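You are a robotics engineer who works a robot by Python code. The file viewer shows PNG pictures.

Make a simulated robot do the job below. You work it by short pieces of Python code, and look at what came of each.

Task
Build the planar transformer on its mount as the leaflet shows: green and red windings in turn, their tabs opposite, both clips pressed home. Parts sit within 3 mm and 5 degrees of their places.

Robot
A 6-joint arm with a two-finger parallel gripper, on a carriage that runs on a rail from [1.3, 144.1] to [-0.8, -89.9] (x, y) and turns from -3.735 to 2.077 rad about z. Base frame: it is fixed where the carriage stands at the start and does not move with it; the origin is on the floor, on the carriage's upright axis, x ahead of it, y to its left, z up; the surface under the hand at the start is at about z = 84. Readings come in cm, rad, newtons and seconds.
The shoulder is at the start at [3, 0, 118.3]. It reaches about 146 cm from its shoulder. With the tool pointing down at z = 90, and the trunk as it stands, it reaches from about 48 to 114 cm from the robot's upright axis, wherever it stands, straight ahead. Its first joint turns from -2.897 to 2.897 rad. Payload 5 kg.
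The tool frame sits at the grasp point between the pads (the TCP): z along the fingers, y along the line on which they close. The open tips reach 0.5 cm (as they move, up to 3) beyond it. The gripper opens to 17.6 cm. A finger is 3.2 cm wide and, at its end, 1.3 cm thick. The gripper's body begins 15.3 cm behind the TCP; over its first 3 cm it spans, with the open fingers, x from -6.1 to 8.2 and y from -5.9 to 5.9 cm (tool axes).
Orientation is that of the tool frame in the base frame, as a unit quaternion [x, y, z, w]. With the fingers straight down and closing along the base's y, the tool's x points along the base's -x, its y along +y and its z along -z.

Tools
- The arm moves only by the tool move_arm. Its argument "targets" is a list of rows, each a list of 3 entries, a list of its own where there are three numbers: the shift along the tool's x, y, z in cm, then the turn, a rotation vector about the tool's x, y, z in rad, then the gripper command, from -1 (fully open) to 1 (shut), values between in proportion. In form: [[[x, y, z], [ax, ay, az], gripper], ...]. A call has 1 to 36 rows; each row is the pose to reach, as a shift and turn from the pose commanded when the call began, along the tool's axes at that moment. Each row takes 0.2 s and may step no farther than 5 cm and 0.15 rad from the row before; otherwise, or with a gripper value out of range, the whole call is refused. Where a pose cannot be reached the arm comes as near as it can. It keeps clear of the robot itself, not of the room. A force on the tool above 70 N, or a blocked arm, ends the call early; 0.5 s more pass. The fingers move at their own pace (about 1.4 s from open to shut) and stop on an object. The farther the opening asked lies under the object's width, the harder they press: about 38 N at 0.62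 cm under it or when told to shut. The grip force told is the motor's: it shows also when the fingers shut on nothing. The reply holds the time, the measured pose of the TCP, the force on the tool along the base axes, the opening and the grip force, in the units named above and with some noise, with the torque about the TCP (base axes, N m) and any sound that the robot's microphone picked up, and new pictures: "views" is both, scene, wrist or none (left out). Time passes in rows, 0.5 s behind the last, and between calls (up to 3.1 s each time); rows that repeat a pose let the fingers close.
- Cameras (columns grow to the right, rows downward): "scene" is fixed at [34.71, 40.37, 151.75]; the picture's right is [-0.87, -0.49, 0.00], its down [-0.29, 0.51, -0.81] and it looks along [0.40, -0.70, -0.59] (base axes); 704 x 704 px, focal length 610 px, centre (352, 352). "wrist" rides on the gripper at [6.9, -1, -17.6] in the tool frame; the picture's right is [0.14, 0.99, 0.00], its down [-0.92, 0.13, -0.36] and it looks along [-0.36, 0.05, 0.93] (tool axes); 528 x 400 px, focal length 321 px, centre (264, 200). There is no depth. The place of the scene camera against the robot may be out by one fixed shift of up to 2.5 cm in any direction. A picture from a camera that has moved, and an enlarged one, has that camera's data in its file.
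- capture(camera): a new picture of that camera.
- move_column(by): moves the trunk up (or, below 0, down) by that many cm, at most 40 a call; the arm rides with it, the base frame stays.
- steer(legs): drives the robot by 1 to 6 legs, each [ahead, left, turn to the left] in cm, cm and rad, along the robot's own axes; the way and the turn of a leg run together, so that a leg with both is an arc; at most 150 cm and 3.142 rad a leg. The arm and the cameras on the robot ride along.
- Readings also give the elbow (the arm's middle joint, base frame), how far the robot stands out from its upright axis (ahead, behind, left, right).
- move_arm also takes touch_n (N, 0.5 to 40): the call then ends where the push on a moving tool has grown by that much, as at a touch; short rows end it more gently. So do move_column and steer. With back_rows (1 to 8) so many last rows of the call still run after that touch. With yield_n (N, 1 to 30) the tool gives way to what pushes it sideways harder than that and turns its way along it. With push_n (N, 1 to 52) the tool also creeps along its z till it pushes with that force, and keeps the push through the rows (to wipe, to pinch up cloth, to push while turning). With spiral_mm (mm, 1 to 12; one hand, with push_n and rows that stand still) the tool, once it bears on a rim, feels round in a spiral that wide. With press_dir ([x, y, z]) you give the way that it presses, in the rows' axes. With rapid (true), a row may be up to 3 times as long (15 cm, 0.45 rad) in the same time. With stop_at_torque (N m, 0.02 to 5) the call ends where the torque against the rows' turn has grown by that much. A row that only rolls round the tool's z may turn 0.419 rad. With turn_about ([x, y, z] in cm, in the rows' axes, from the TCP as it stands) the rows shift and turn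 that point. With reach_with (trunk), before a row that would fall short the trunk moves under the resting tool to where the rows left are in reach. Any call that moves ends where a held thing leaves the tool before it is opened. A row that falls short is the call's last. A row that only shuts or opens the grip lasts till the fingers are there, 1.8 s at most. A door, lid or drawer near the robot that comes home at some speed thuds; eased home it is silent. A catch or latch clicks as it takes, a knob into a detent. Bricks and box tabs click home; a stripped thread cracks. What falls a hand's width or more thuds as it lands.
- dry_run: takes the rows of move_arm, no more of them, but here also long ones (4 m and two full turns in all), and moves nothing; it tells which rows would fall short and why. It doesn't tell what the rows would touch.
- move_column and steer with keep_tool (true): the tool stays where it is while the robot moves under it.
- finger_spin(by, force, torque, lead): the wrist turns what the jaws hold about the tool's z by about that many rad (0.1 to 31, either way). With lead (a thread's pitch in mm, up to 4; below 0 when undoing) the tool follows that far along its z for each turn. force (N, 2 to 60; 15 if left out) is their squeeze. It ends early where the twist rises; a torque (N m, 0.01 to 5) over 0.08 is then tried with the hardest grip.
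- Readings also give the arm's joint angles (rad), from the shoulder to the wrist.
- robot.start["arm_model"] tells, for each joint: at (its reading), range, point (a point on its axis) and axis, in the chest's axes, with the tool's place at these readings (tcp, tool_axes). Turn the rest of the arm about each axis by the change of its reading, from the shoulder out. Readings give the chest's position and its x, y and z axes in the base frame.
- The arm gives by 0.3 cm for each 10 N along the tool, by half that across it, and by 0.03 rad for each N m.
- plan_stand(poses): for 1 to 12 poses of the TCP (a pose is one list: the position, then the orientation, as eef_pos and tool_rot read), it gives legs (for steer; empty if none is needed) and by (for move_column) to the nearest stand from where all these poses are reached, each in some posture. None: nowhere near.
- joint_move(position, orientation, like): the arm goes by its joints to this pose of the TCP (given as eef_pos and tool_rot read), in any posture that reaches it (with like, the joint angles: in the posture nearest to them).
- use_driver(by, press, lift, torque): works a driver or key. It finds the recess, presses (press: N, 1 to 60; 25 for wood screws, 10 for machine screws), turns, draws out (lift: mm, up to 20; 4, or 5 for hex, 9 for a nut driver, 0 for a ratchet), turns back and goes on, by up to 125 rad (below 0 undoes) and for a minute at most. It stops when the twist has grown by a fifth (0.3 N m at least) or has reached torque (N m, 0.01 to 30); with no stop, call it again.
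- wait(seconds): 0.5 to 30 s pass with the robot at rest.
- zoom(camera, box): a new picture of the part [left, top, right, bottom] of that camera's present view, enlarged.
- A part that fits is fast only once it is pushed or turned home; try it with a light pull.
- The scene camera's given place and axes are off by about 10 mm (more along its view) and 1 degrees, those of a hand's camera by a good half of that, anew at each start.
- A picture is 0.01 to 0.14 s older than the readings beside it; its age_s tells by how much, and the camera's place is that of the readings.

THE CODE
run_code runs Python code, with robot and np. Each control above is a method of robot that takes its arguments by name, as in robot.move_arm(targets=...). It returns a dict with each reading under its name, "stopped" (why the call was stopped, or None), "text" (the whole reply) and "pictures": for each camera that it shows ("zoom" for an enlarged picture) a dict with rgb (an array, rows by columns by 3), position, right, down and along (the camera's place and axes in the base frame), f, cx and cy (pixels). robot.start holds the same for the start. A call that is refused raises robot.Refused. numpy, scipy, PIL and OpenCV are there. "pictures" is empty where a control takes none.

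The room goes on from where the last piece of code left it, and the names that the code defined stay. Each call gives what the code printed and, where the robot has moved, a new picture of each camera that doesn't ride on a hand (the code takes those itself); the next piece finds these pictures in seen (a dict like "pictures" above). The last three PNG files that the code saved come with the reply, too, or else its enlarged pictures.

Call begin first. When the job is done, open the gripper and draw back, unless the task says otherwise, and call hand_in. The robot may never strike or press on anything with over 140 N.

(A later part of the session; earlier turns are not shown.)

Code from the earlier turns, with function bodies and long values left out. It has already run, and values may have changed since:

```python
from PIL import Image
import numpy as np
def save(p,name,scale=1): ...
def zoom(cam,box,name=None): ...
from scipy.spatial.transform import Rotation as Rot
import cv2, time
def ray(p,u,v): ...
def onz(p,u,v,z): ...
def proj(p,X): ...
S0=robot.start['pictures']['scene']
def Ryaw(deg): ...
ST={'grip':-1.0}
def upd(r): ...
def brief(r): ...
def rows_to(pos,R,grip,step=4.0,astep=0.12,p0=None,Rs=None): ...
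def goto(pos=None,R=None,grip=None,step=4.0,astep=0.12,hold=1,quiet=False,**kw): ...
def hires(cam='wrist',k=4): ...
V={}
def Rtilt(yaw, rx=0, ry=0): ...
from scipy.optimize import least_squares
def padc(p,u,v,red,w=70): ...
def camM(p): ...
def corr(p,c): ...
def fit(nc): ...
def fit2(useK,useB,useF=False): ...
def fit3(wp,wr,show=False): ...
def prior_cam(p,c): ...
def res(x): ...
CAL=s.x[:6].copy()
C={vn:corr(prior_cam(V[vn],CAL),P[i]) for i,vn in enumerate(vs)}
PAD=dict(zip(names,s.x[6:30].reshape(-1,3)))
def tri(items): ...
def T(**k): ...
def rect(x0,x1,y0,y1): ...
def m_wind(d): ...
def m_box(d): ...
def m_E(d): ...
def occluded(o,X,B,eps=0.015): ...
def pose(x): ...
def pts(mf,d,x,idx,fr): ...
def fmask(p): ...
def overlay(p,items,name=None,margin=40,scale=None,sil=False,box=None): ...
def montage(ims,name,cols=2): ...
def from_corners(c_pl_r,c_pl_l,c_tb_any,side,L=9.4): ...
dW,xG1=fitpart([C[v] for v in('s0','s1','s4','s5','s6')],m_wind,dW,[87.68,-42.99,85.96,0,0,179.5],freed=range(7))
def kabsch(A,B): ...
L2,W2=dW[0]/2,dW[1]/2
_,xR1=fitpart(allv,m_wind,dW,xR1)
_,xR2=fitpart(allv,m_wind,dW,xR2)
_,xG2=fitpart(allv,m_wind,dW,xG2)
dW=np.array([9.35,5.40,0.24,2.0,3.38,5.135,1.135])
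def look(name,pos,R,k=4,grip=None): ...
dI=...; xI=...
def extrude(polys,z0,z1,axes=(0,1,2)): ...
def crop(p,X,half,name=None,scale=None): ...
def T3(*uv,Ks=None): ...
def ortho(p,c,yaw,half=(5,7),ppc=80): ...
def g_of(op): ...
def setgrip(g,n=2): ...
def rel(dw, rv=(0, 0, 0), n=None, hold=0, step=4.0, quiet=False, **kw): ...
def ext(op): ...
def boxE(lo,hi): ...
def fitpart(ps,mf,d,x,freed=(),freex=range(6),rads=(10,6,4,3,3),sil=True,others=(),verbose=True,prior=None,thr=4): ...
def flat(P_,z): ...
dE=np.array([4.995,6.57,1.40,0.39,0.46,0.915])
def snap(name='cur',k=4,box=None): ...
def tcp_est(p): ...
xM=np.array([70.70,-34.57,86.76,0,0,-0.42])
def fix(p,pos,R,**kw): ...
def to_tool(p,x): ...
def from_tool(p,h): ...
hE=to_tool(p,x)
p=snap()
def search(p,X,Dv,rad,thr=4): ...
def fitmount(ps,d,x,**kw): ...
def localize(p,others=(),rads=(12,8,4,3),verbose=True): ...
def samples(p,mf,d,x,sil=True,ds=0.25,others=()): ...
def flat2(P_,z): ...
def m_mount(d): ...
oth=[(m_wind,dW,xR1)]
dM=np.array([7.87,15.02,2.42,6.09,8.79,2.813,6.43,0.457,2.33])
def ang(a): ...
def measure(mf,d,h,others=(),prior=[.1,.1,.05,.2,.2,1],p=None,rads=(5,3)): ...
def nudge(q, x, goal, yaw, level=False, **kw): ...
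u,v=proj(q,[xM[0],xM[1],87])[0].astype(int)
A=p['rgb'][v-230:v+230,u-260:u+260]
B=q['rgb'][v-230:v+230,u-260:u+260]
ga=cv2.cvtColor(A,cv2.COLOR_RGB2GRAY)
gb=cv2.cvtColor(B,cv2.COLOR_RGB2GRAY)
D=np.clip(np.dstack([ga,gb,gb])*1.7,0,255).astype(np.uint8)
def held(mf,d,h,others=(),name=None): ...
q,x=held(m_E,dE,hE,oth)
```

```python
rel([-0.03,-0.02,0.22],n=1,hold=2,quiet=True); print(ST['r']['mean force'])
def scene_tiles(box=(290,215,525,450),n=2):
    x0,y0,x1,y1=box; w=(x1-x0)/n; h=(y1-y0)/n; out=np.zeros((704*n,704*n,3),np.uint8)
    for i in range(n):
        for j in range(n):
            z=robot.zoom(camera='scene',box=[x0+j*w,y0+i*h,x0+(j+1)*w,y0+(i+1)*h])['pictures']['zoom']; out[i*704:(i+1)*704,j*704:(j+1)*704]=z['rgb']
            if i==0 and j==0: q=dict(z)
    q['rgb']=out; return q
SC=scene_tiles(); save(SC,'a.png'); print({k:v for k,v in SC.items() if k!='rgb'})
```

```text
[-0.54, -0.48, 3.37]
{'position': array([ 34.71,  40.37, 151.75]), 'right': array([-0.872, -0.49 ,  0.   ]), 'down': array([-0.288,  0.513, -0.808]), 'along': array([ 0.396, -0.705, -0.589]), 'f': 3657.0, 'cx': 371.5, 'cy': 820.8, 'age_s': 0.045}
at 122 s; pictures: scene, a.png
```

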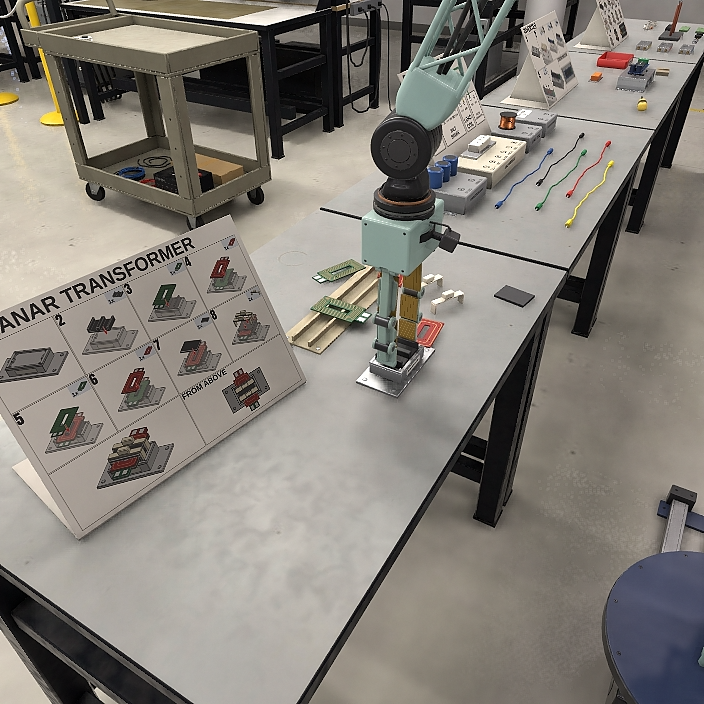

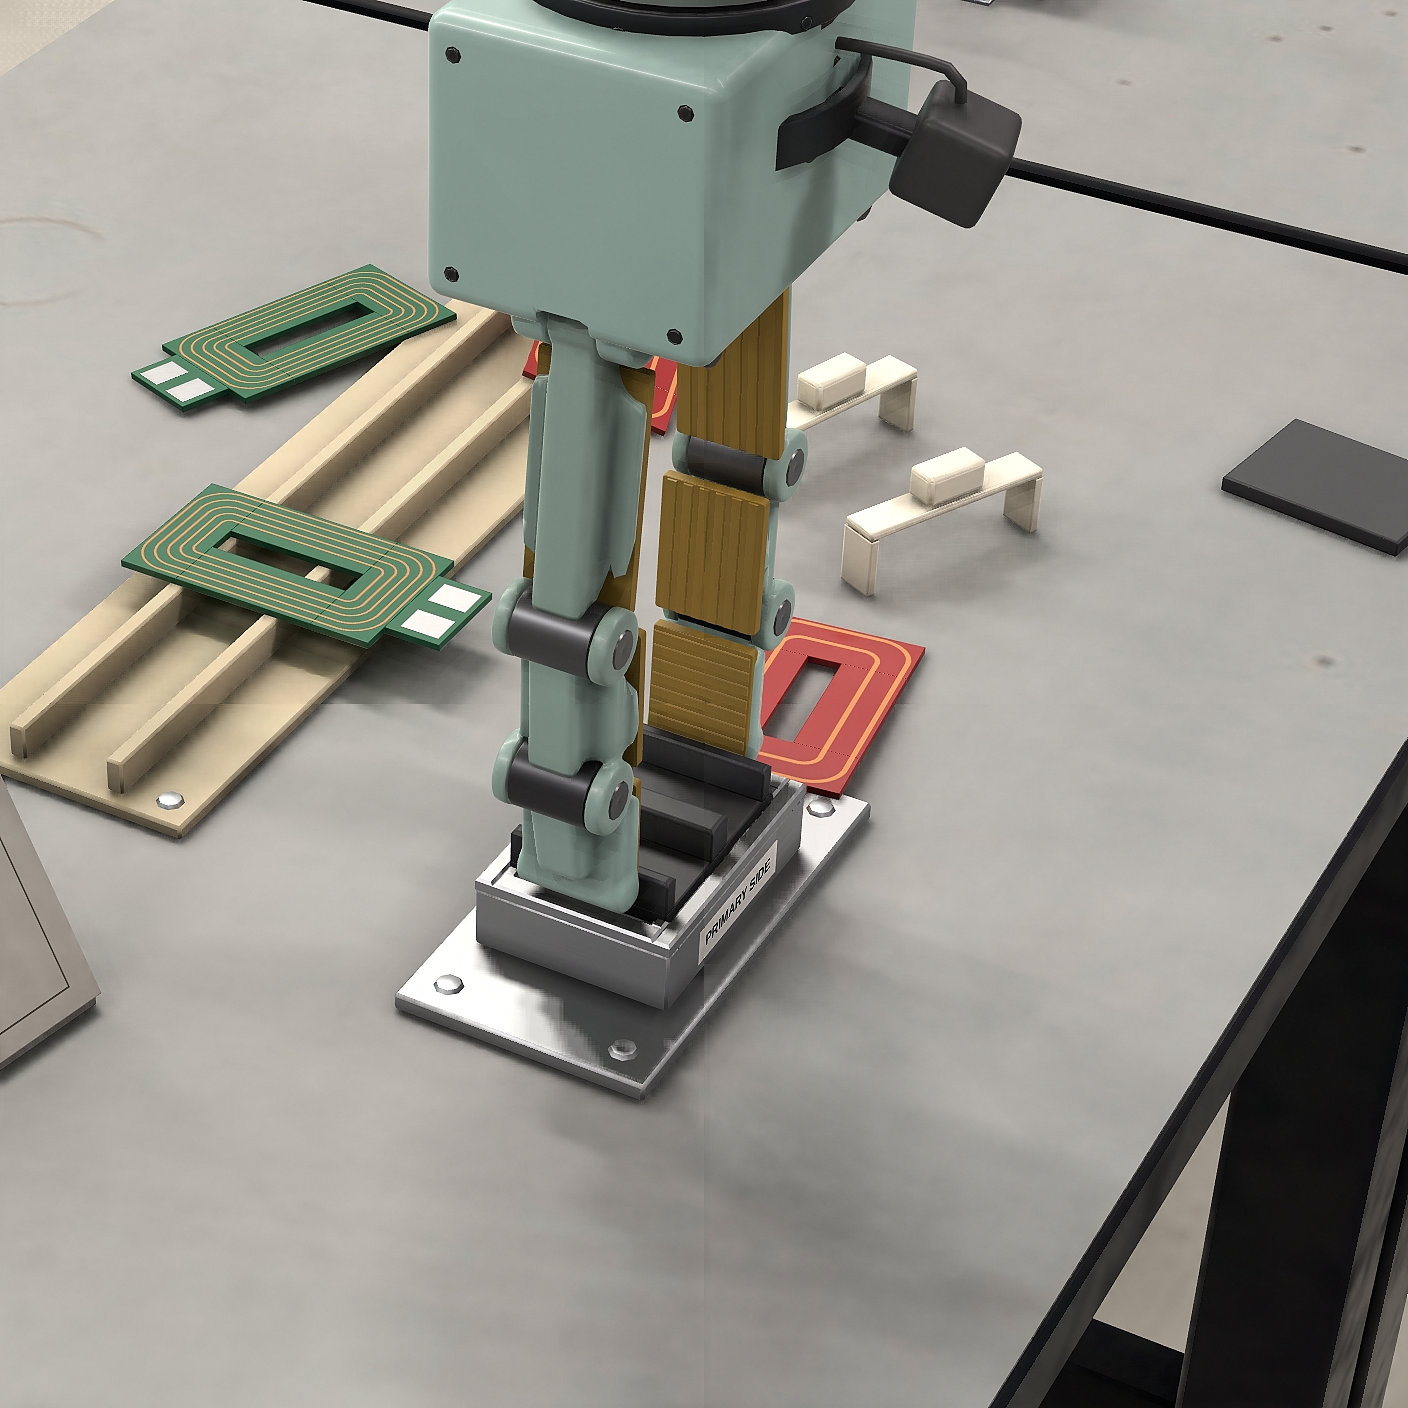

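```python
def W_(x,loc): R,t=pose(x); return np.array(loc,float)@R.T+t
pp=[(PAD['G1a'],padc(SC,455,598,False,45)[0]),(PAD['G1b'],padc(SC,427,625,False,45)[0]),(PAD['G2a'],padc(SC,190,387,False,35)[0]),(PAD['G2b'],padc(SC,162,373,False,35)[0]),
(W_(xM,[2.813,6.43,-2.25]),(448,984)),(W_(xM,[-2.813,6.43,-2.25]),(622,1048)),(W_(xM,[-2.813,-6.43,-2.25]),(821,806)),
(W_(xM,[3.09,4.43,-.04]),(476,881)),(W_(xM,[-3.09,4.43,-.04]),(667,946)),(W_(xM,[-3.09,-4.43,-.04]),(805,787)),
(W_(xR1,[-L2,W2,0]),(925,647)),(W_(xG1,[-L2,-W2,0]),(121,558)),(W_(xG1,[-L2,W2,0]),(212,485)),(W_(xG2,[-L2,-W2,0]),(370,265)),(W_(xG2,[-L2,W2,0]),(456,314))]
S_=dict(SC); M_=Rot.from_matrix(camM(S0)).as_matrix(); S_.update(right=M_[:,0],down=M_[:,1],along=M_[:,2])
s=least_squares(lambda c:np.r_[np.concatenate([proj(corr(S_,c),X)[0]-uv for X,uv in pp]),c[:3]/2],np.zeros(6),loss='soft_l1'); SCAL=s.x; print(SCAL,s.fun.round(1))
SCc=corr(S_,SCAL)
def scene(box,name=None):
    z=dict(robot.zoom(camera='scene',box=list(box))['pictures']['zoom']); z.update(position=SCc['position'],right=SCc['right'],down=SCc['down'],along=SCc['along'])
    if name: save(z,name)
    return z
z=scene([365,325,425,385])
montage([overlay(z,[(m_E,dE,x),(m_mount,dM,xM)],box=(0,100,704,704),scale=1.4),overlay(SCc,[(m_box,dI,xI)],scale=3)],'a.png')
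```

```text
[-0.828  1.589 -0.378 -0.017 -0.016 -0.004] [ 1.  -2.5  1.1 -2.8  0.2  0.3  0.2  0.6 -1.6 -0.4  0.7  0.7 -1.1  2.2 -2.7  0.6  0.7  4.6 -0.4 -0.9  0.5 -3.5  1.  -0.1  0.2 -3.  -1.1  1.  -0.8
  0.5 -0.4  0.8 -0.2]
at 122 s; pictures: a.png
```

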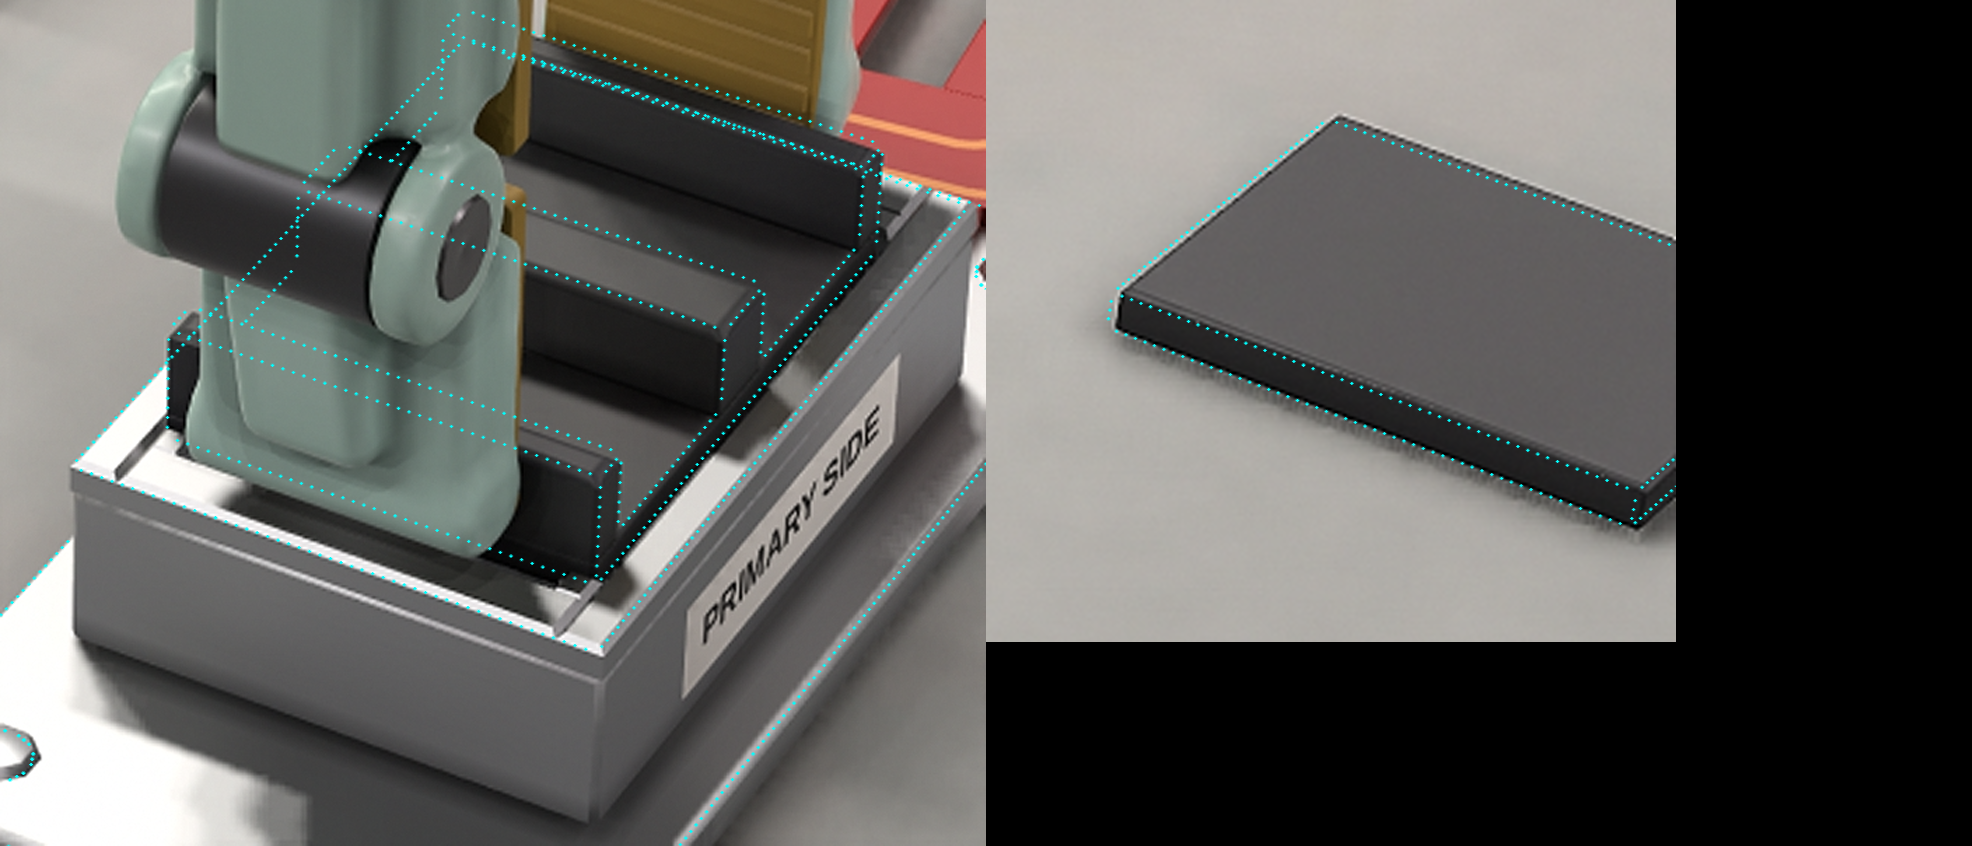

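```python
z0=scene([365,325,425,385])
brief(setgrip(g_of(7.6),3))
z1=scene([365,325,425,385])
def blink(A,B,gain=1.5):
    ga=cv2.cvtColor(A,cv2.COLOR_RGB2GRAY).astype(float); gb=cv2.cvtColor(B,cv2.COLOR_RGB2GRAY).astype(float)
    return np.clip(np.dstack([ga,gb,gb])*gain,0,255).astype(np.uint8)
rel([0,0,4],step=1,hold=1); setgrip(-1,1)
z2=scene([365,325,425,385])
montage([blink(z0['rgb'],z1['rgb']),z2['rgb']],'a.png')
p=snap(); q=localize(p,oth+[(m_E,dE,x)]); _,x2=fitpart([q],m_E,dE,x,rads=(8,5,3),prior=[.3,.3,.2,1,1,1]); print(x2-xM)
crop(q,[xM[0],xM[1],87],260,'b.png')
```

```text
t 123.1 pos [70.66, -34.51, 90.43] rpy [ 0.23  -0.228 -0.459] F [-0.5, 0.6, -0.6] T [-0.04, 0.01, 0.04] open 7.53 ff 0.1 stopped None []
t 124.5 pos [70.73, -34.51, 94.31] rpy [ 0.23  -0.228 -0.459] F [-0.2, -0.2, 0.9] T [-0.01, -0.04, 0.02] open 7.53 ff 0.0 stopped None []
 pose [ 70.744 -34.553  86.701   0.      0.     -0.421] n 317 med 0.66 in 0.74
 pose [ 70.614 -34.604  86.907  -1.873  -2.804  -1.145] n 119 med 0.45 in 0.78
[-0.086 -0.034  0.147 -1.873 -2.804 -0.725]
at 126 s; pictures: scene, a.png, b.png
```

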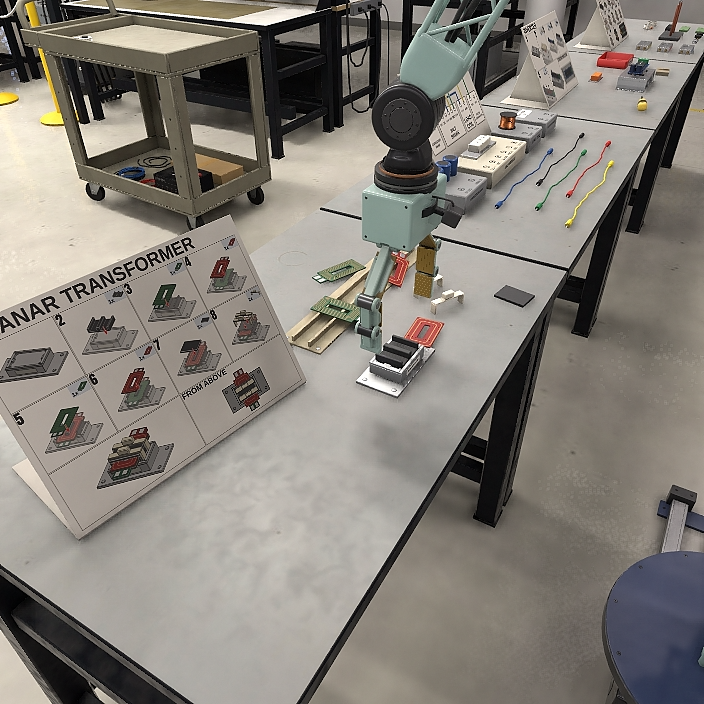

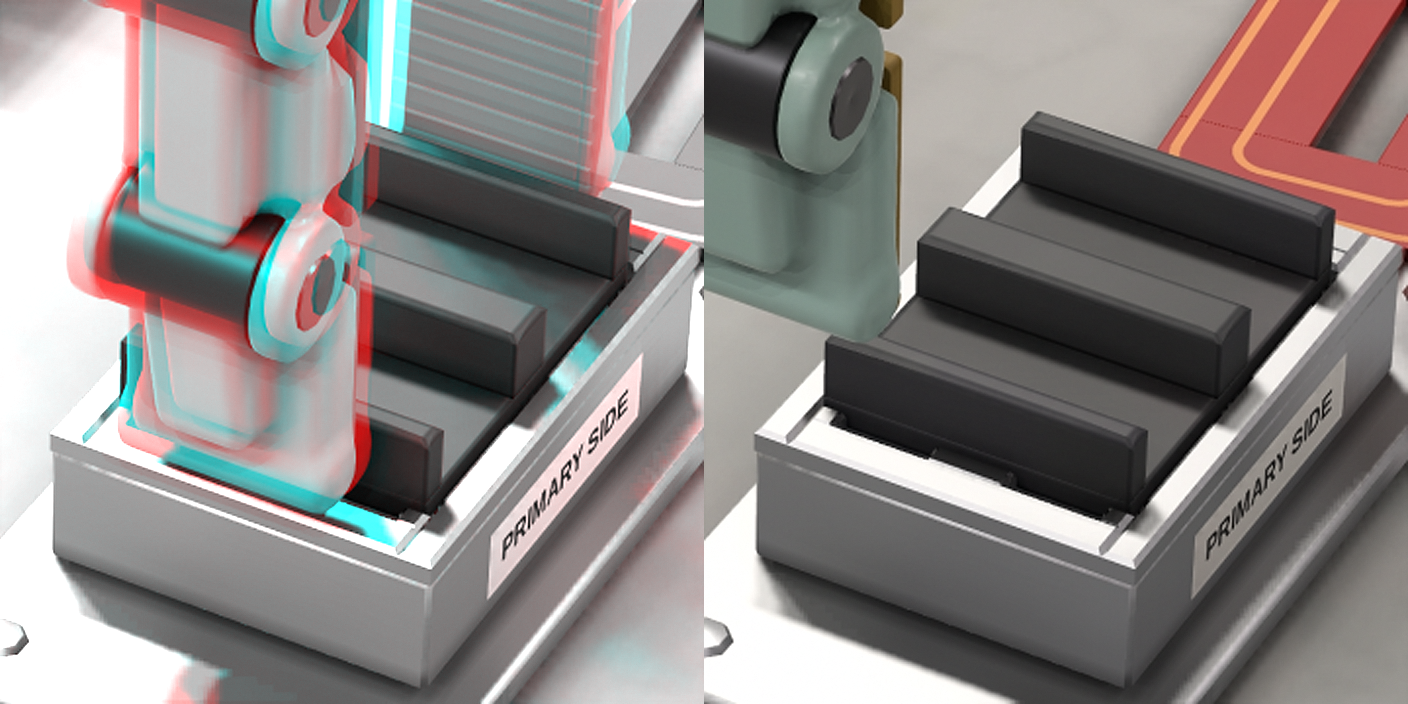

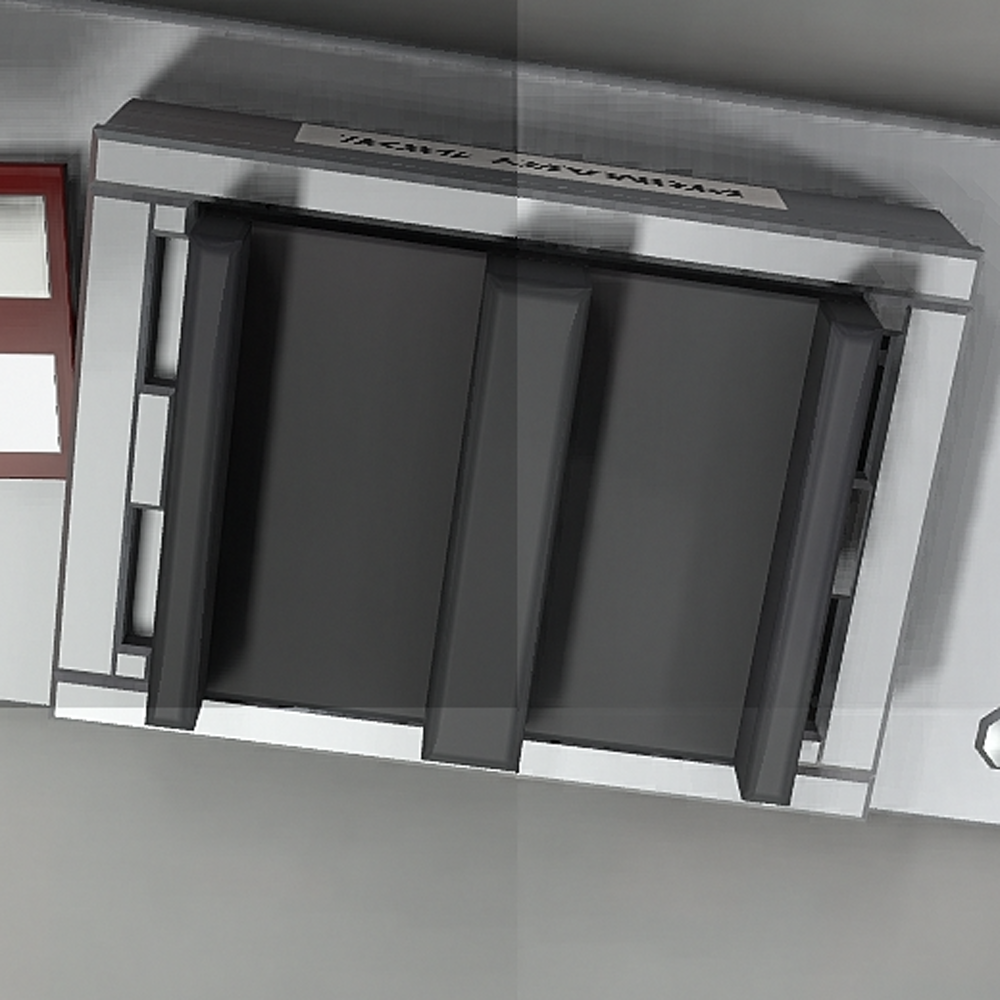

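```python
C['a0']=p
def Rcam(yaw,tilt): return Ryaw(yaw)@Rot.from_euler('y',-tilt,degrees=True).as_matrix()
print(Rcam(0,30)[:,2],Rcam(-90,30)[:,2])
look('a1',[66.5,-34,91],Rcam(0,35)); crop(C['a1'],[70.7,-34.57,86.5],380,'a.png')
goto([70,-33,95],Rcam(-45,20),quiet=True)
look('a2',[70.7,-30,91],Rcam(-90,35)); crop(C['a2'],[70.7,-34.57,86.5],380,'b.png')
```

```text
[ 0.5    0.    -0.866] [ 0.    -0.5   -0.866]
t 128.6 pos [68.87, -34.29, 92.84] rpy [ -0.172 -15.288  -0.439] F [0.6, 0.5, 0.3] T [0.03, 0.02, 0.0] open 17.56 ff 0.1 stopped None []
t 133.0 pos [70.83, -30.03, 91.14] rpy [ -0.124 -34.974 -89.876] F [-0.5, -1.2, -0.1] T [0.03, 0.0, 0.01] open 17.56 ff 0.1 stopped None []
at 133 s; pictures: scene, a.png, b.png
```

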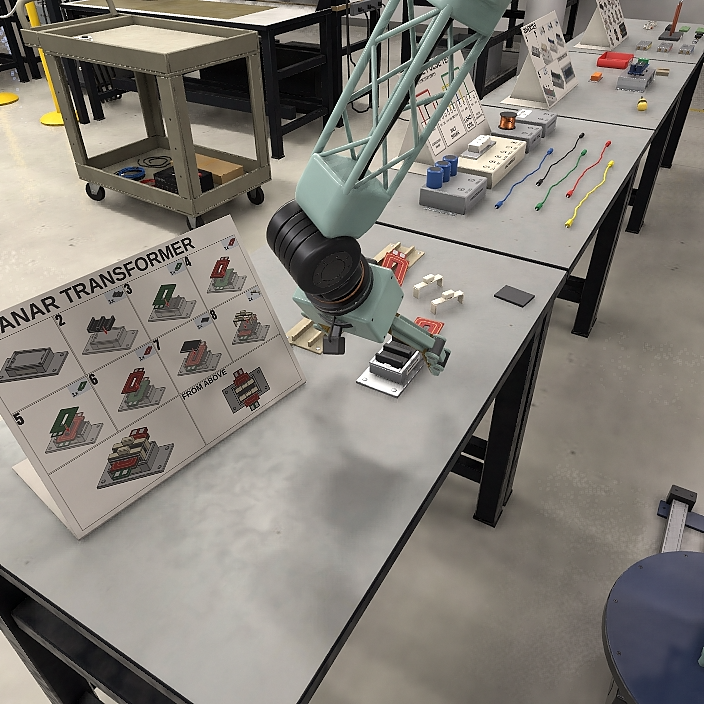

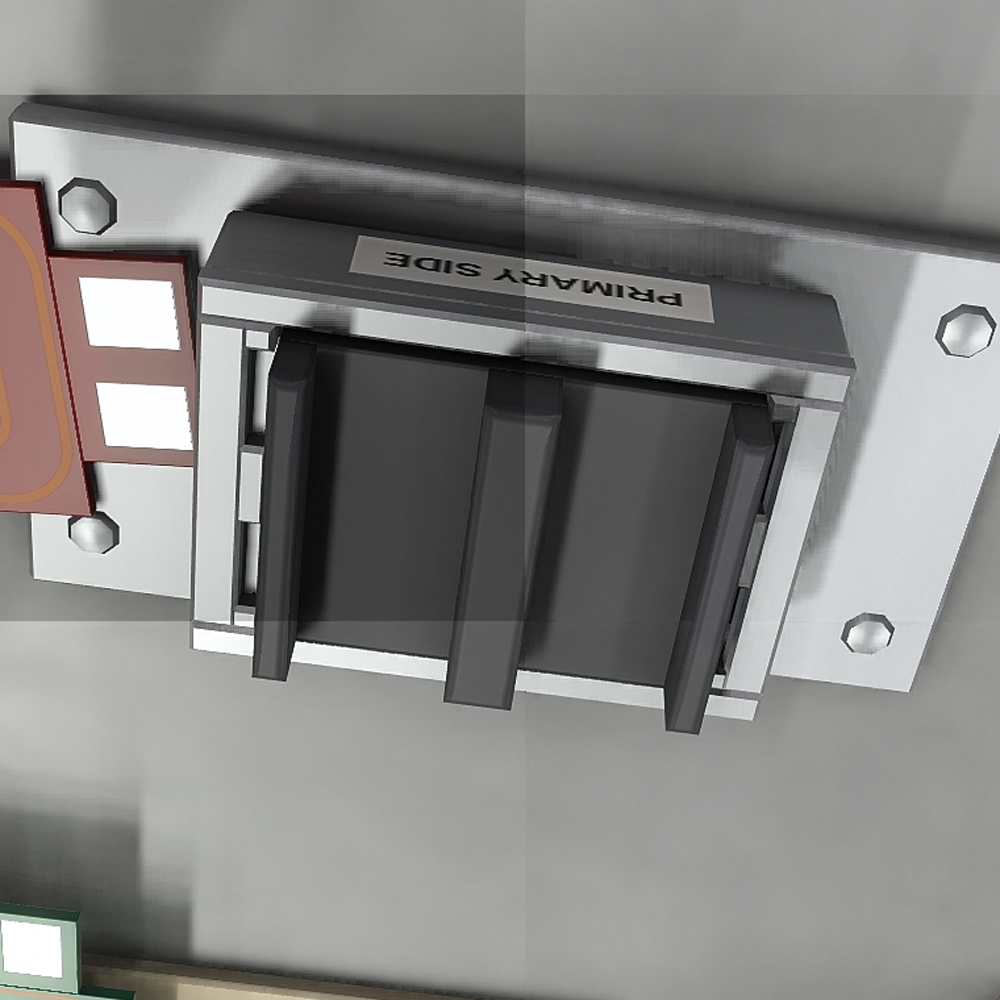

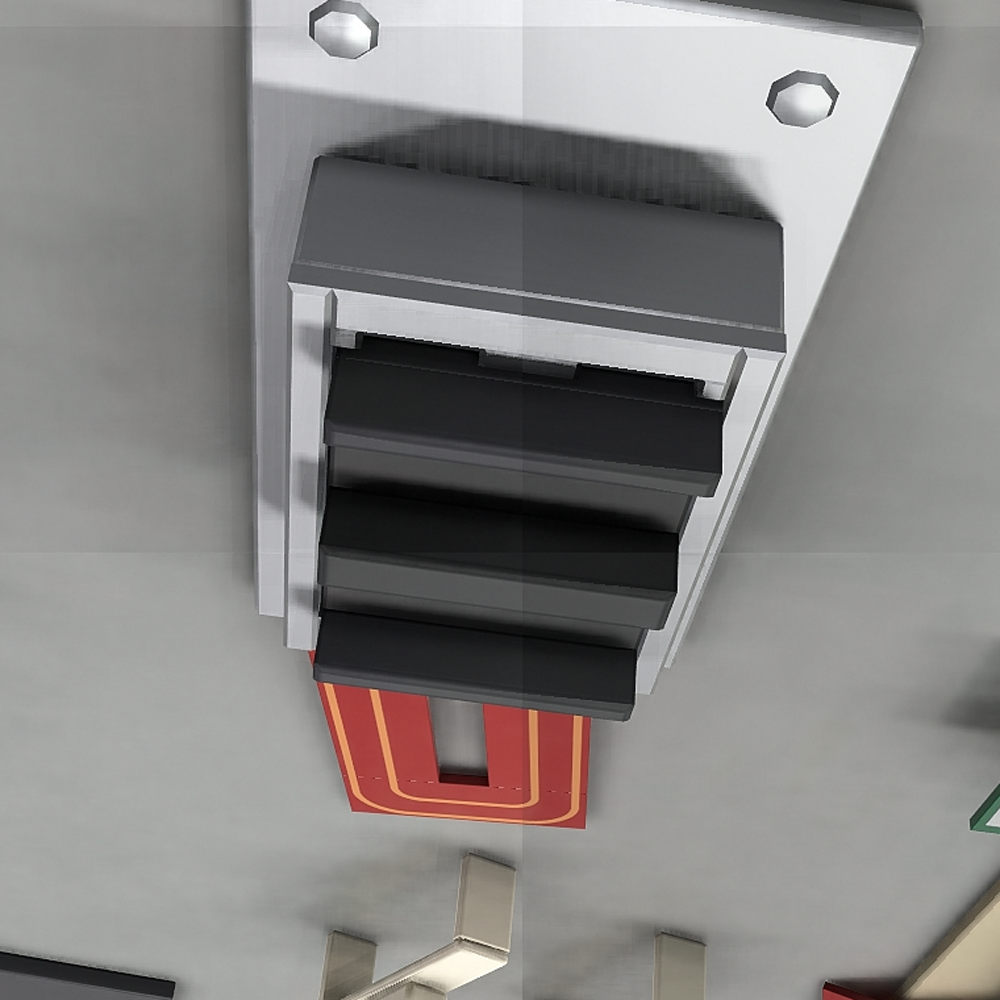

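```python
goto([70.7,-33,95],Ryaw(-60),quiet=True)
goto([70.7,-34.57,95],Ryaw(20),quiet=True)
look('a3',[70.7,-34.57,91.5],Ryaw(89.6))
xE=np.array([xM[0],xM[1],86.66,0,0,xM[5]]); oth=[(m_wind,dW,xR1),(m_E,dE,xE)]
def jointfit(ps,oths,mf,d,x,freed,polar=False,rads=(8,5,4,3),freex=()):
    d=np.array(d,float); x=np.array(x,float); cs=np.zeros((len(ps),6)); freex=list(freex); nd=len(freed); nx=len(freex)
    sg=np.array([.05,.05,.05,.001,.001,.001])
    for rad in rads:
        D=[]; ST['polar']=polar
        for p,c,o in zip(ps,cs,oths):
            pc=corr(p,c); idx,fr=samples(pc,mf,d,x,True,others=o); X,Dv=pts(mf,d,x,idx,fr); q,nv,ok=search(pc,X,Dv,rad,3); D.append((idx[ok],fr[ok],q[ok],nv[ok]))
        ST['polar']=False; fs=max(.7,rad/5)
        def un(z):
            d2=d.copy(); d2[freed]+=z[:nd]*.1; x2=x.copy(); x2[freex]+=z[nd:nd+nx]*.1; return d2,x2,cs+z[nd+nx:].reshape(-1,6)*sg
        def raw(z):
            d2,x2,c2=un(z); return [((proj(corr(p,c),pts(mf,d2,x2,i,f)[0])-q)*nv).sum(1) for p,c,(i,f,q,nv) in zip(ps,c2,D)]
        def res(z):
            e=np.concatenate(raw(z)); return np.r_[np.sign(e)*fs*np.sqrt(np.log1p((e/fs)**2))*0.5,z[:nd+nx]*.2,(un(z)[2]/sg).ravel()]
        s=least_squares(res,np.zeros(nd+nx+6*len(ps)),max_nfev=15); e=raw(s.x); d,x,cs=un(s.x)
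    print('dims',d,'pose',x,[(len(a),round(float(np.median(abs(a))),2)) for a in e]); print(cs[:,:3].round(2).tolist()); return d,x,cs
vn_=['m0','m1','m2','s4','a0','a1','a2','a3']; ps_=[C[v] for v in vn_]
dM3,_,cs=jointfit(ps_,[oth[:1]]*4+[oth]*4,m_mount,[7.8,14.9,2.2,6.09,8.79,2.8,6.4,0.455,2.08],xM,list(range(9)),True,rads=(10,6,4,3))
LC={v:corr(p,c) for v,p,c in zip(vn_,ps_,cs)}
montage([overlay(LC[v],[(m_mount,dM3,xM),(m_E,dE,xE)],sil=True) for v in('a0','a1','a2','a3')],'a.png')
```

```text
t 141.4 pos [70.81, -34.48, 91.58] rpy [-0.242 -0.083 89.271] F [-1.4, -0.3, -0.1] T [0.01, -0.01, 0.0] open 17.56 ff 0.0 stopped None []
dims [ 7.862 14.901  2.416  6.082  8.698  2.816  6.437  0.457  2.39 ] pose [ 70.7  -34.57  86.76   0.     0.    -0.42] [(435, 0.23), (381, 0.15), (454, 0.27), (404, 0.16), (314, 0.19), (308, 0.22), (282, 0.27), (434, 0.21)]
[[0.05, -0.0, -0.0], [-0.01, -0.02, 0.03], [0.04, -0.03, 0.03], [-0.03, 0.0, 0.04], [-0.0, -0.03, -0.02], [-0.02, -0.12, -0.01], [0.01, -0.12, -0.06], [0.01, -0.04, -0.02]]
at 141 s; pictures: scene, a.png
```

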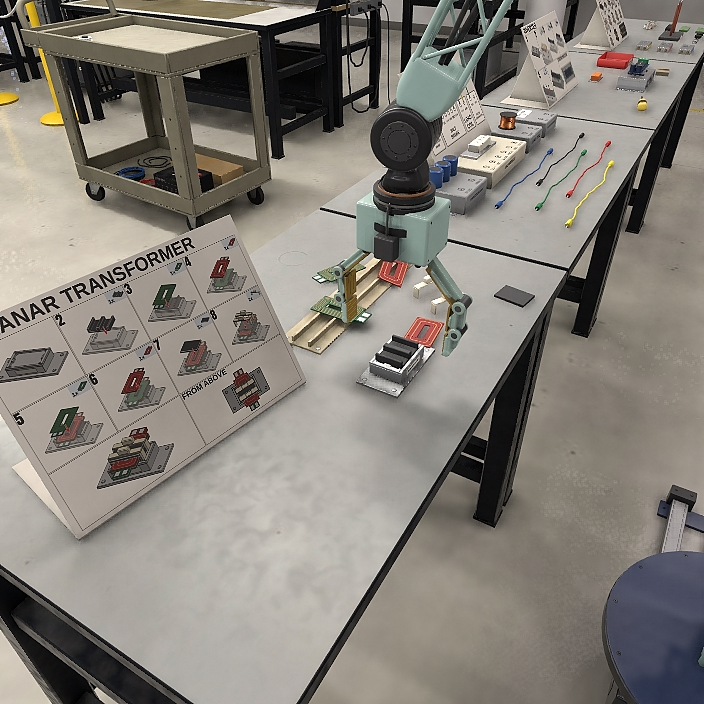

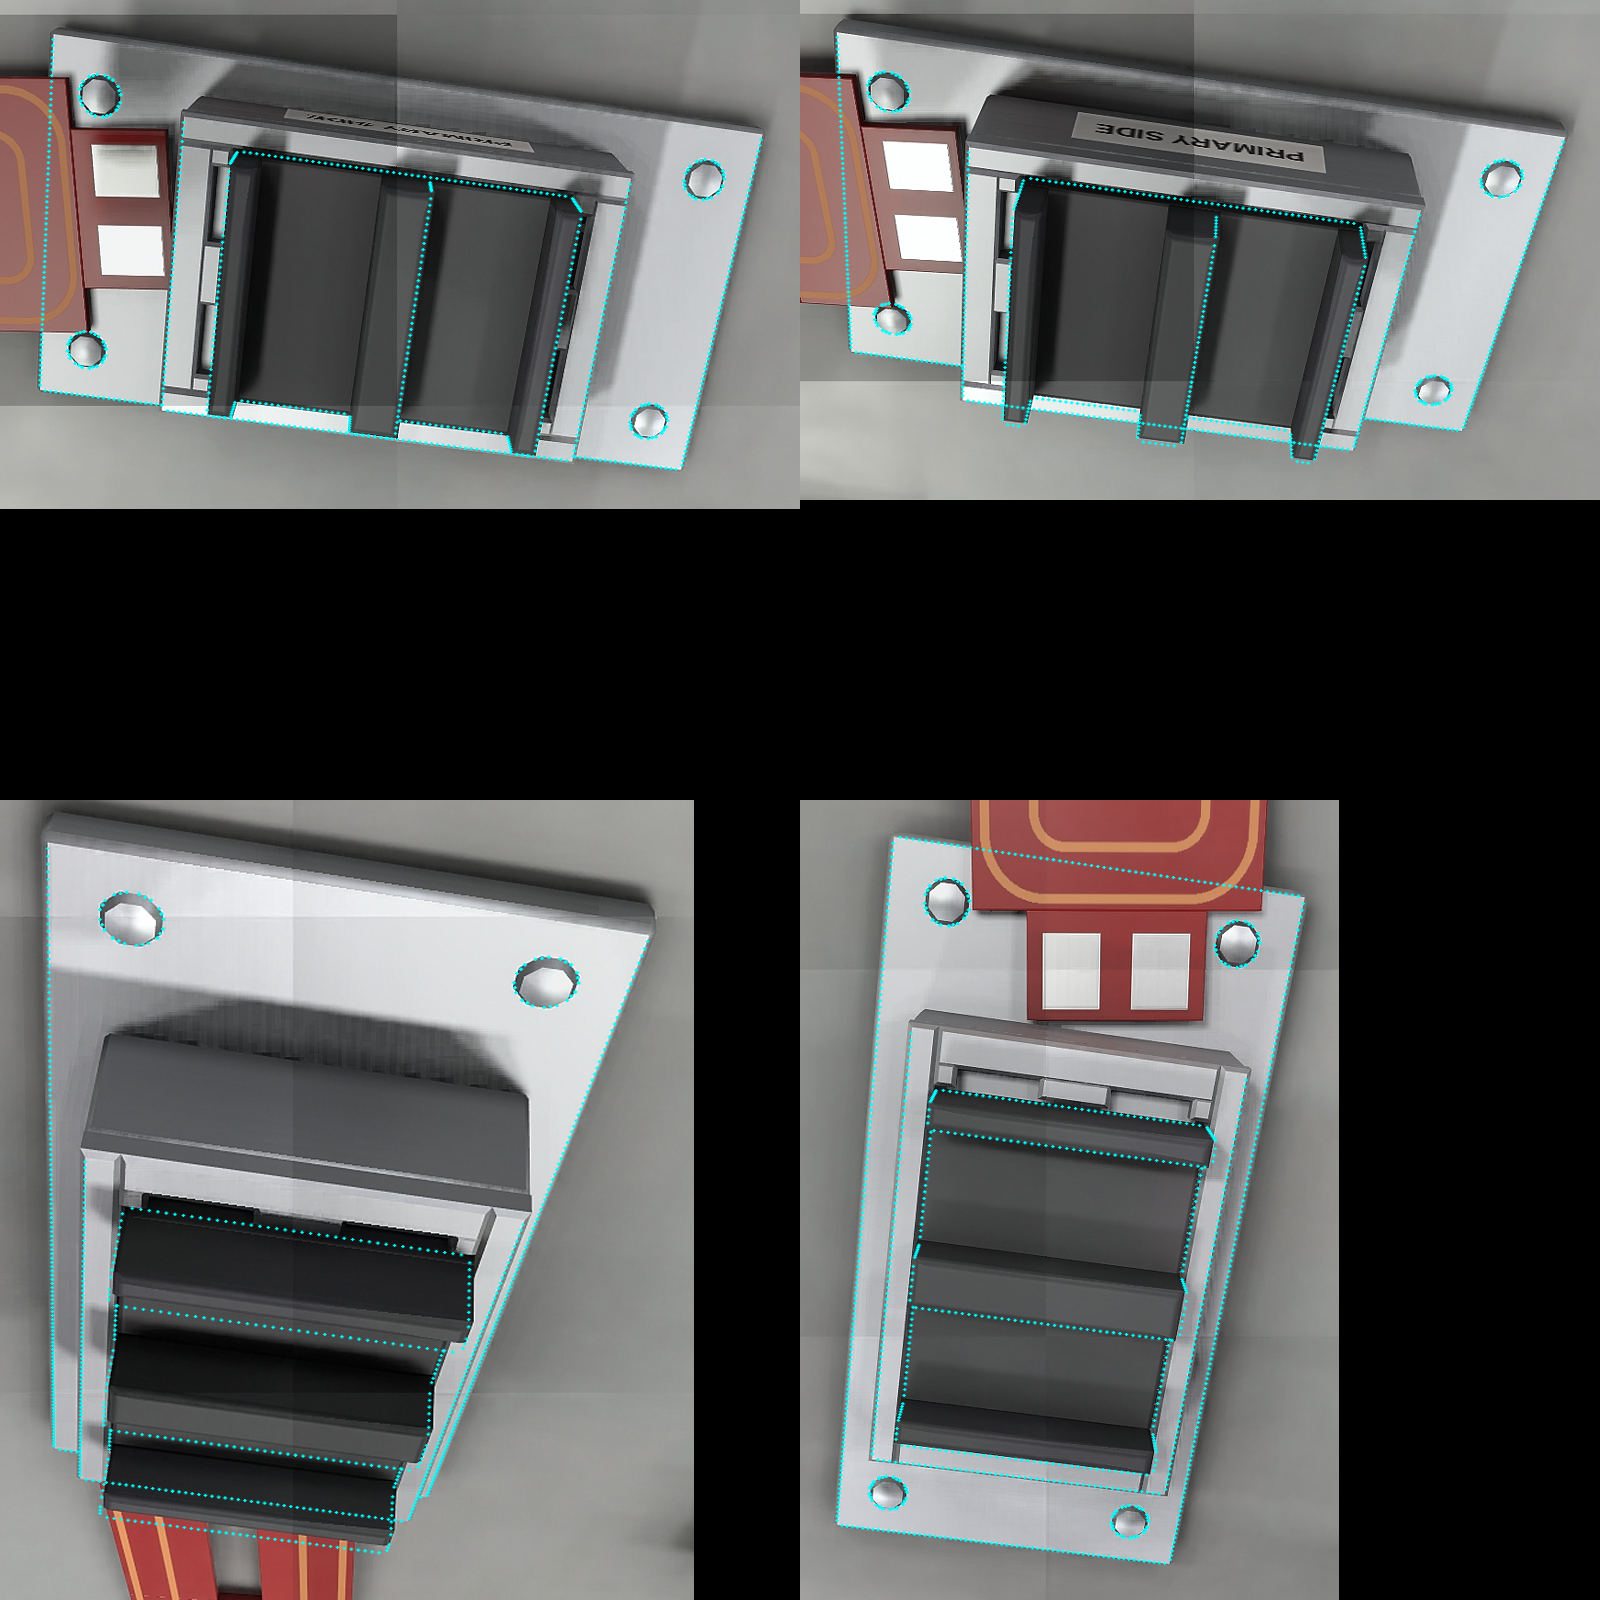

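```python
from scipy.sparse import lil_matrix
C['e2']=prior_cam(V['e2'],CAL)
VN=['s0','s1','s2','s3','s4','s5','s6','e0','e1','e2','m0','m1','m2','a0','a1','a2','a3']
V['a0']=V['cur']
RAW={v:prior_cam(V[v],np.zeros(6)) for v in VN}
for v in VN: RAW[v]['fm']=fmask(V[v])
OB=dict(G1=[m_wind,'W',xG1.copy()],G2=[m_wind,'W',xG2.copy()],R1=[m_wind,'W',xR1.copy()],R2=[m_wind,'W',xR2.copy()],M=[m_mount,'M',xM.copy()],E=[m_E,'E',xE-[0,0,.1,0,0,0]])
DIM=dict(W=dW.copy(),M=dM3.copy(),E=dE.copy())
FD=dict(W=list(range(7)),M=list(range(9)),E=[0,1,3,4,5]); FX=dict(G1=range(6),G2=range(6),R1=range(6),R2=range(6),M=[0,1,2,5],E=[0,1,2,5])
sg=np.array([.06,.06,.06,.001,.001,.001]); cal=CAL.copy(); CS={v:np.zeros(6) for v in VN}
for v,c in zip(vn_,cs): CS[v]=c.copy()
def gcam(v): return corr(corr(RAW[v],cal),CS[v])
def gather(rad,pre=False):
    D=[]
    for v in VN:
        pc=gcam(v)
        for n,(mf,dk,x) in OB.items():
            if n=='E' and v[0]!='a': continue
            o=[(m2,DIM[k2],x2) for n2,(m2,k2,x2) in OB.items() if n2!=n and n2 in('M','R1','E') and (n2!='E' or v[0]=='a') and n in('M','R1')]
            if ((x[:3]-pc['position'])@pc['along'])<8: continue
            ST['polar']=(n=='M'); xx=x
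            idx,fr=samples(pc,mf,DIM[dk],xx,True,ds=0.4,others=o)
            if n=='E':
                zl=(pts(mf,DIM[dk],np.zeros(6),idx,fr)[0])[:,2]>0.3; idx=idx[zl];fr=fr[zl]
            X,Dv=pts(mf,DIM[dk],xx,idx,fr); q,nv,ok=search(pc,X,Dv,rad,3); ST['polar']=False
            if ok.sum()>25: D.append((v,n,idx[ok],fr[ok],q[ok],nv[ok]))
    return D
def solve(D,fs,iters=6):
    global cal
    keys=[('cal',None,i) for i in range(6)]+[('d',k,i) for k in DIM for i in FD[k]]+[('x',n,i) for n in OB for i in FX[n]]+[('c',v,i) for v in VN for i in range(6)]
    def arr(k): return cal if k[0]=='cal' else DIM[k[1]] if k[0]=='d' else OB[k[1]][2] if k[0]=='x' else CS[k[1]]
    def blk(t,loc=None):
        v,n,i,f,q,nv=t; mf,dk,x=OB[n]
        if loc is None: loc=pts(mf,DIM[dk],np.zeros(6),i,f)[0]
        return ((proj(gcam(v),W_(x,loc))-q)*nv).sum(1),loc
    for it in range(iters):
        H=np.zeros((len(keys),)*2); g=np.zeros(len(keys)); E_=[]
        for t in D:
            e,loc=blk(t); E_.append(e); w=0.25/(1+(e/fs)**2)
            ks=[j for j,k in enumerate(keys) if k[0]=='cal' or (k[0]=='d' and k[1]==OB[t[1]][1]) or (k[0]=='x' and k[1]==t[1]) or (k[0]=='c' and k[1]==t[0])]
            J=np.zeros((len(e),len(ks)))
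            for a,j in enumerate(ks):
                A=arr(keys[j]); A[keys[j][2]]+=1e-5; J[:,a]=(blk(t,None if keys[j][0]=='d' else loc)[0]-e)/1e-5; A[keys[j][2]]-=1e-5
            H[np.ix_(ks,ks)]+=J.T@(J*w[:,None]); g[ks]+=J.T@(w*e)
        for j,k in enumerate(keys):
            if k[0]=='c': H[j,j]+=1/sg[k[2]]**2; g[j]+=CS[k[1]][k[2]]/sg[k[2]]**2
            else: H[j,j]+=4
        dz=-np.linalg.solve(H,g)
        for j,k in enumerate(keys): arr(k)[k[2]]+=dz[j]
    e=np.concatenate(E_); print('n',len(e),'med',np.median(abs(e)).round(2),'in',np.mean(abs(e)<1.5).round(2),'cal',cal.round(4).tolist()); return E_,np.sqrt(np.diag(np.linalg.inv(H)))[:6]
t0=time.time()
for rad in(10,6,4,3):
    D=gather(rad); E_,sd=solve(D,max(.7,rad/4),3)
print(time.time()-t0,sd); print(DIM)
for n in OB: print(n,OB[n][2])
for v in VN: print(v,(CS[v]*[1,1,1,1000,1000,1000]).round(2),[(t[1],round(float(np.median(abs(e))),1)) for t,e in zip(D,E_) if t[0]==v])
Image.new('RGB',(8,8)).save('a.png')
```

```text
n 8545 med 0.55 in 0.8 cal [-0.0212, -0.4708, 0.8089, 0.0002, 0.0042, 0.0015]
n 8539 med 0.28 in 0.94 cal [-0.0177, -0.4846, 0.8337, 0.0001, 0.0039, 0.0023]
n 8248 med 0.23 in 0.98 cal [-0.0064, -0.4857, 0.7939, -0.0005, 0.0036, 0.0026]
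n 8024 med 0.22 in 0.99 cal [-0.0087, -0.4741, 0.7787, -0.0004, 0.0036, 0.0026]
11.121818780899048 [0.022 0.035 0.079 0.    0.001 0.001]
{'W': array([9.38 , 5.421, 0.   , 1.995, 3.383, 5.124, 1.126]), 'M': array([ 7.806, 14.791,  2.403,  6.033,  8.629,  2.796,  6.391,  0.455,  2.38 ]), 'E': array([4.993, 6.591, 1.4  , 0.462, 0.49 , 0.972])}
G1 [ 87.817 -42.957  85.934  -0.09   -0.071 179.169]
G2 [ 96.226 -58.284  84.507   3.472   1.444  66.118]
R1 [ 70.808 -45.894  84.57   -0.473  -3.876  97.077]
R2 [ 85.581 -62.386  85.648  20.563  -6.079 -74.322]
M [ 70.691 -34.56   86.977   0.      0.     -0.569]
E [ 70.73  -34.532  86.677   0.      0.     -0.631]
s0 [ 0.03  0.02 -0.   -0.5  -0.02  0.16] [('G1', 0.1), ('G2', 0.1), ('R1', 0.2), ('R2', 0.2), ('M', 0.2)]
s1 [-0.04 -0.01  0.02  0.05 -0.14 -0.15] [('G1', 0.2), ('G2', 0.1), ('R1', 0.1), ('R2', 0.2), ('M', 0.2)]
s2 [-0.   -0.07 -0.05  0.72 -0.05  0.46] [('G1', 0.3), ('G2', 0.2), ('R1', 0.3), ('R2', 0.5)]
s3 [ 0.04 -0.05  0.02  0.2   0.71  0.17] [('G1', 0.4), ('G2', 0.1), ('R1', 0.2), ('R2', 0.5), ('M', 0.3)]
s4 [ 0.04  0.01 -0.01 -0.38  0.12 -0.72] [('G1', 0.3), ('G2', 0.2), ('R1', 0.2), ('R2', 0.2), ('M', 0.2)]
s5 [-0.05 -0.01  0.02  0.59  0.06  0.56] [('G1', 0.3), ('R1', 0.3), ('R2', 0.2), ('M', 0.2)]
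s6 [-0.02  0.02 -0.01 -0.52  0.15 -0.22] [('G1', 0.1), ('G2', 0.1), ('R1', 0.1), ('R2', 0.1), ('M', 0.1)]
e0 [ 0.02 -0.02 -0.01  0.14  0.26 -0.03] [('G1', 0.1), ('R1', 0.0), ('R2', 0.2), ('M', 0.4)]
e1 [ 0.03 -0.    0.01 -0.07  0.25  0.07] [('R1', 0.1), ('M', 0.3)]
e2 [-0.03  0.01  0.03  0.12 -0.1  -0.55] [('G1', 0.2), ('G2', 0.1), ('R1', 0.1), ('R2', 0.2), ('M', 0.2)]
m0 [ 0.05  0.07 -0.01 -0.56  0.3   1.06] [('G1', 0.3), ('R1', 0.3), ('M', 0.3)]
m1 [-0.02  0.02  0.02  0.38  0.29  0.31] [('G1', 0.4), ('G2', 0.1), ('R1', 0.1), ('M', 0.3)]
m2 [ 0.02  0.02  0.02  0.26 -0.53 -0.56] [('G1', 0.3), ('G2', 0.1), ('R1', 0.5), ('M', 0.3)]
a0 [ 0.01 -0.   -0.03 -0.62 -0.81 -0.19] [('G1', 0.3), ('G2', 0.2), ('R1', 0.1), ('M', 0.2), ('E', 0.3)]
a1 [-0.04 -0.05  0.    0.07  0.26 -0.63] [('G1', 0.3), ('G2', 0.1), ('R1', 0.2), ('M', 0.2), ('E', 0.4)]
a2 [-0.02  0.02  0.01  0.02 -1.02  0.45] [('G2', 0.4), ('R1', 0.1), ('R2', 0.4), ('M', 0.3), ('E', 0.2)]
a3 [ 0.    0.03 -0.03  0.09  0.28 -0.2 ] [('G1', 0.3), ('R1', 0.3), ('M', 0.3), ('E', 0.2)]
at 141 s; pictures: a.png
```

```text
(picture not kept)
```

```python
CAL=cal.copy(); dM=DIM['M'].copy(); xM=OB['M'][2].copy(); xE=OB['E'][2].copy(); dE=DIM['E'].copy()
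xG1,xG2,xR1,xR2=[OB[n][2].copy() for n in('G1','G2','R1','R2')]; dW=DIM['W'].copy(); dW[2]=0.24
G={v:gcam(v) for v in VN}
def m_windF(d):
    L,W_2,t,tl,tw,sl,sw=d; L/=2;W_2/=2;tw/=2;sl/=2;sw/=2
    out=[(-L,-W_2),(L,-W_2),(L,-tw),(L+tl,-tw),(L+tl,tw),(L,tw),(L,W_2),(-L,W_2)]
    return flat(out,0)+flat(rect(-sl,sl,-sw,sw)[::-1],0),m_wind(d)[1]
print('leaflet foot',onz(G['s1'],281/.6,875/.6,84.1),onz(G['s1'],565/.6,908/.6,84.1))
print('rack',[onz(G['s1'],u/.6,v/.6,84.55) for u,v in[(241,59),(443,54),(386,826),(522,824)]])
print('rails',[onz(G['s1'],u/.6,v/.6,85.69) for u,v in[(286,68),(299,67),(369,66),(381,65),(417,834),(426,833),(474,833),(483,832)]])
xI=np.array([60.1,-66.7,84.5,0,0,-9.9])
print(robot.dry_run(targets=rows_to([86.8,-42.94,90],Ryaw(89.2),0,step=50))['text'])
```

```text
leaflet foot [100.899 -26.639  84.1  ] [ 82.135 -22.778  84.1  ]
rack [array([ 92.585, -74.613,  84.55 ]), array([ 83.76 , -74.471,  84.55 ]), array([ 93.027, -31.027,  84.55 ]), array([ 84.295, -30.816,  84.55 ])]
rails [array([ 90.252, -74.038,  85.69 ]), array([ 89.693, -74.054,  85.69 ]), array([ 86.719, -73.979,  85.69 ]), array([ 86.204, -73.998,  85.69 ]), array([ 90.678, -31.434,  85.69 ]), array([ 90.105, -31.491,  85.69 ]), array([ 87.108, -31.361,  85.69 ]), array([ 86.537, -31.418,  85.69 ])]
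every row is in reach
at 141 s; pictures: scene
```

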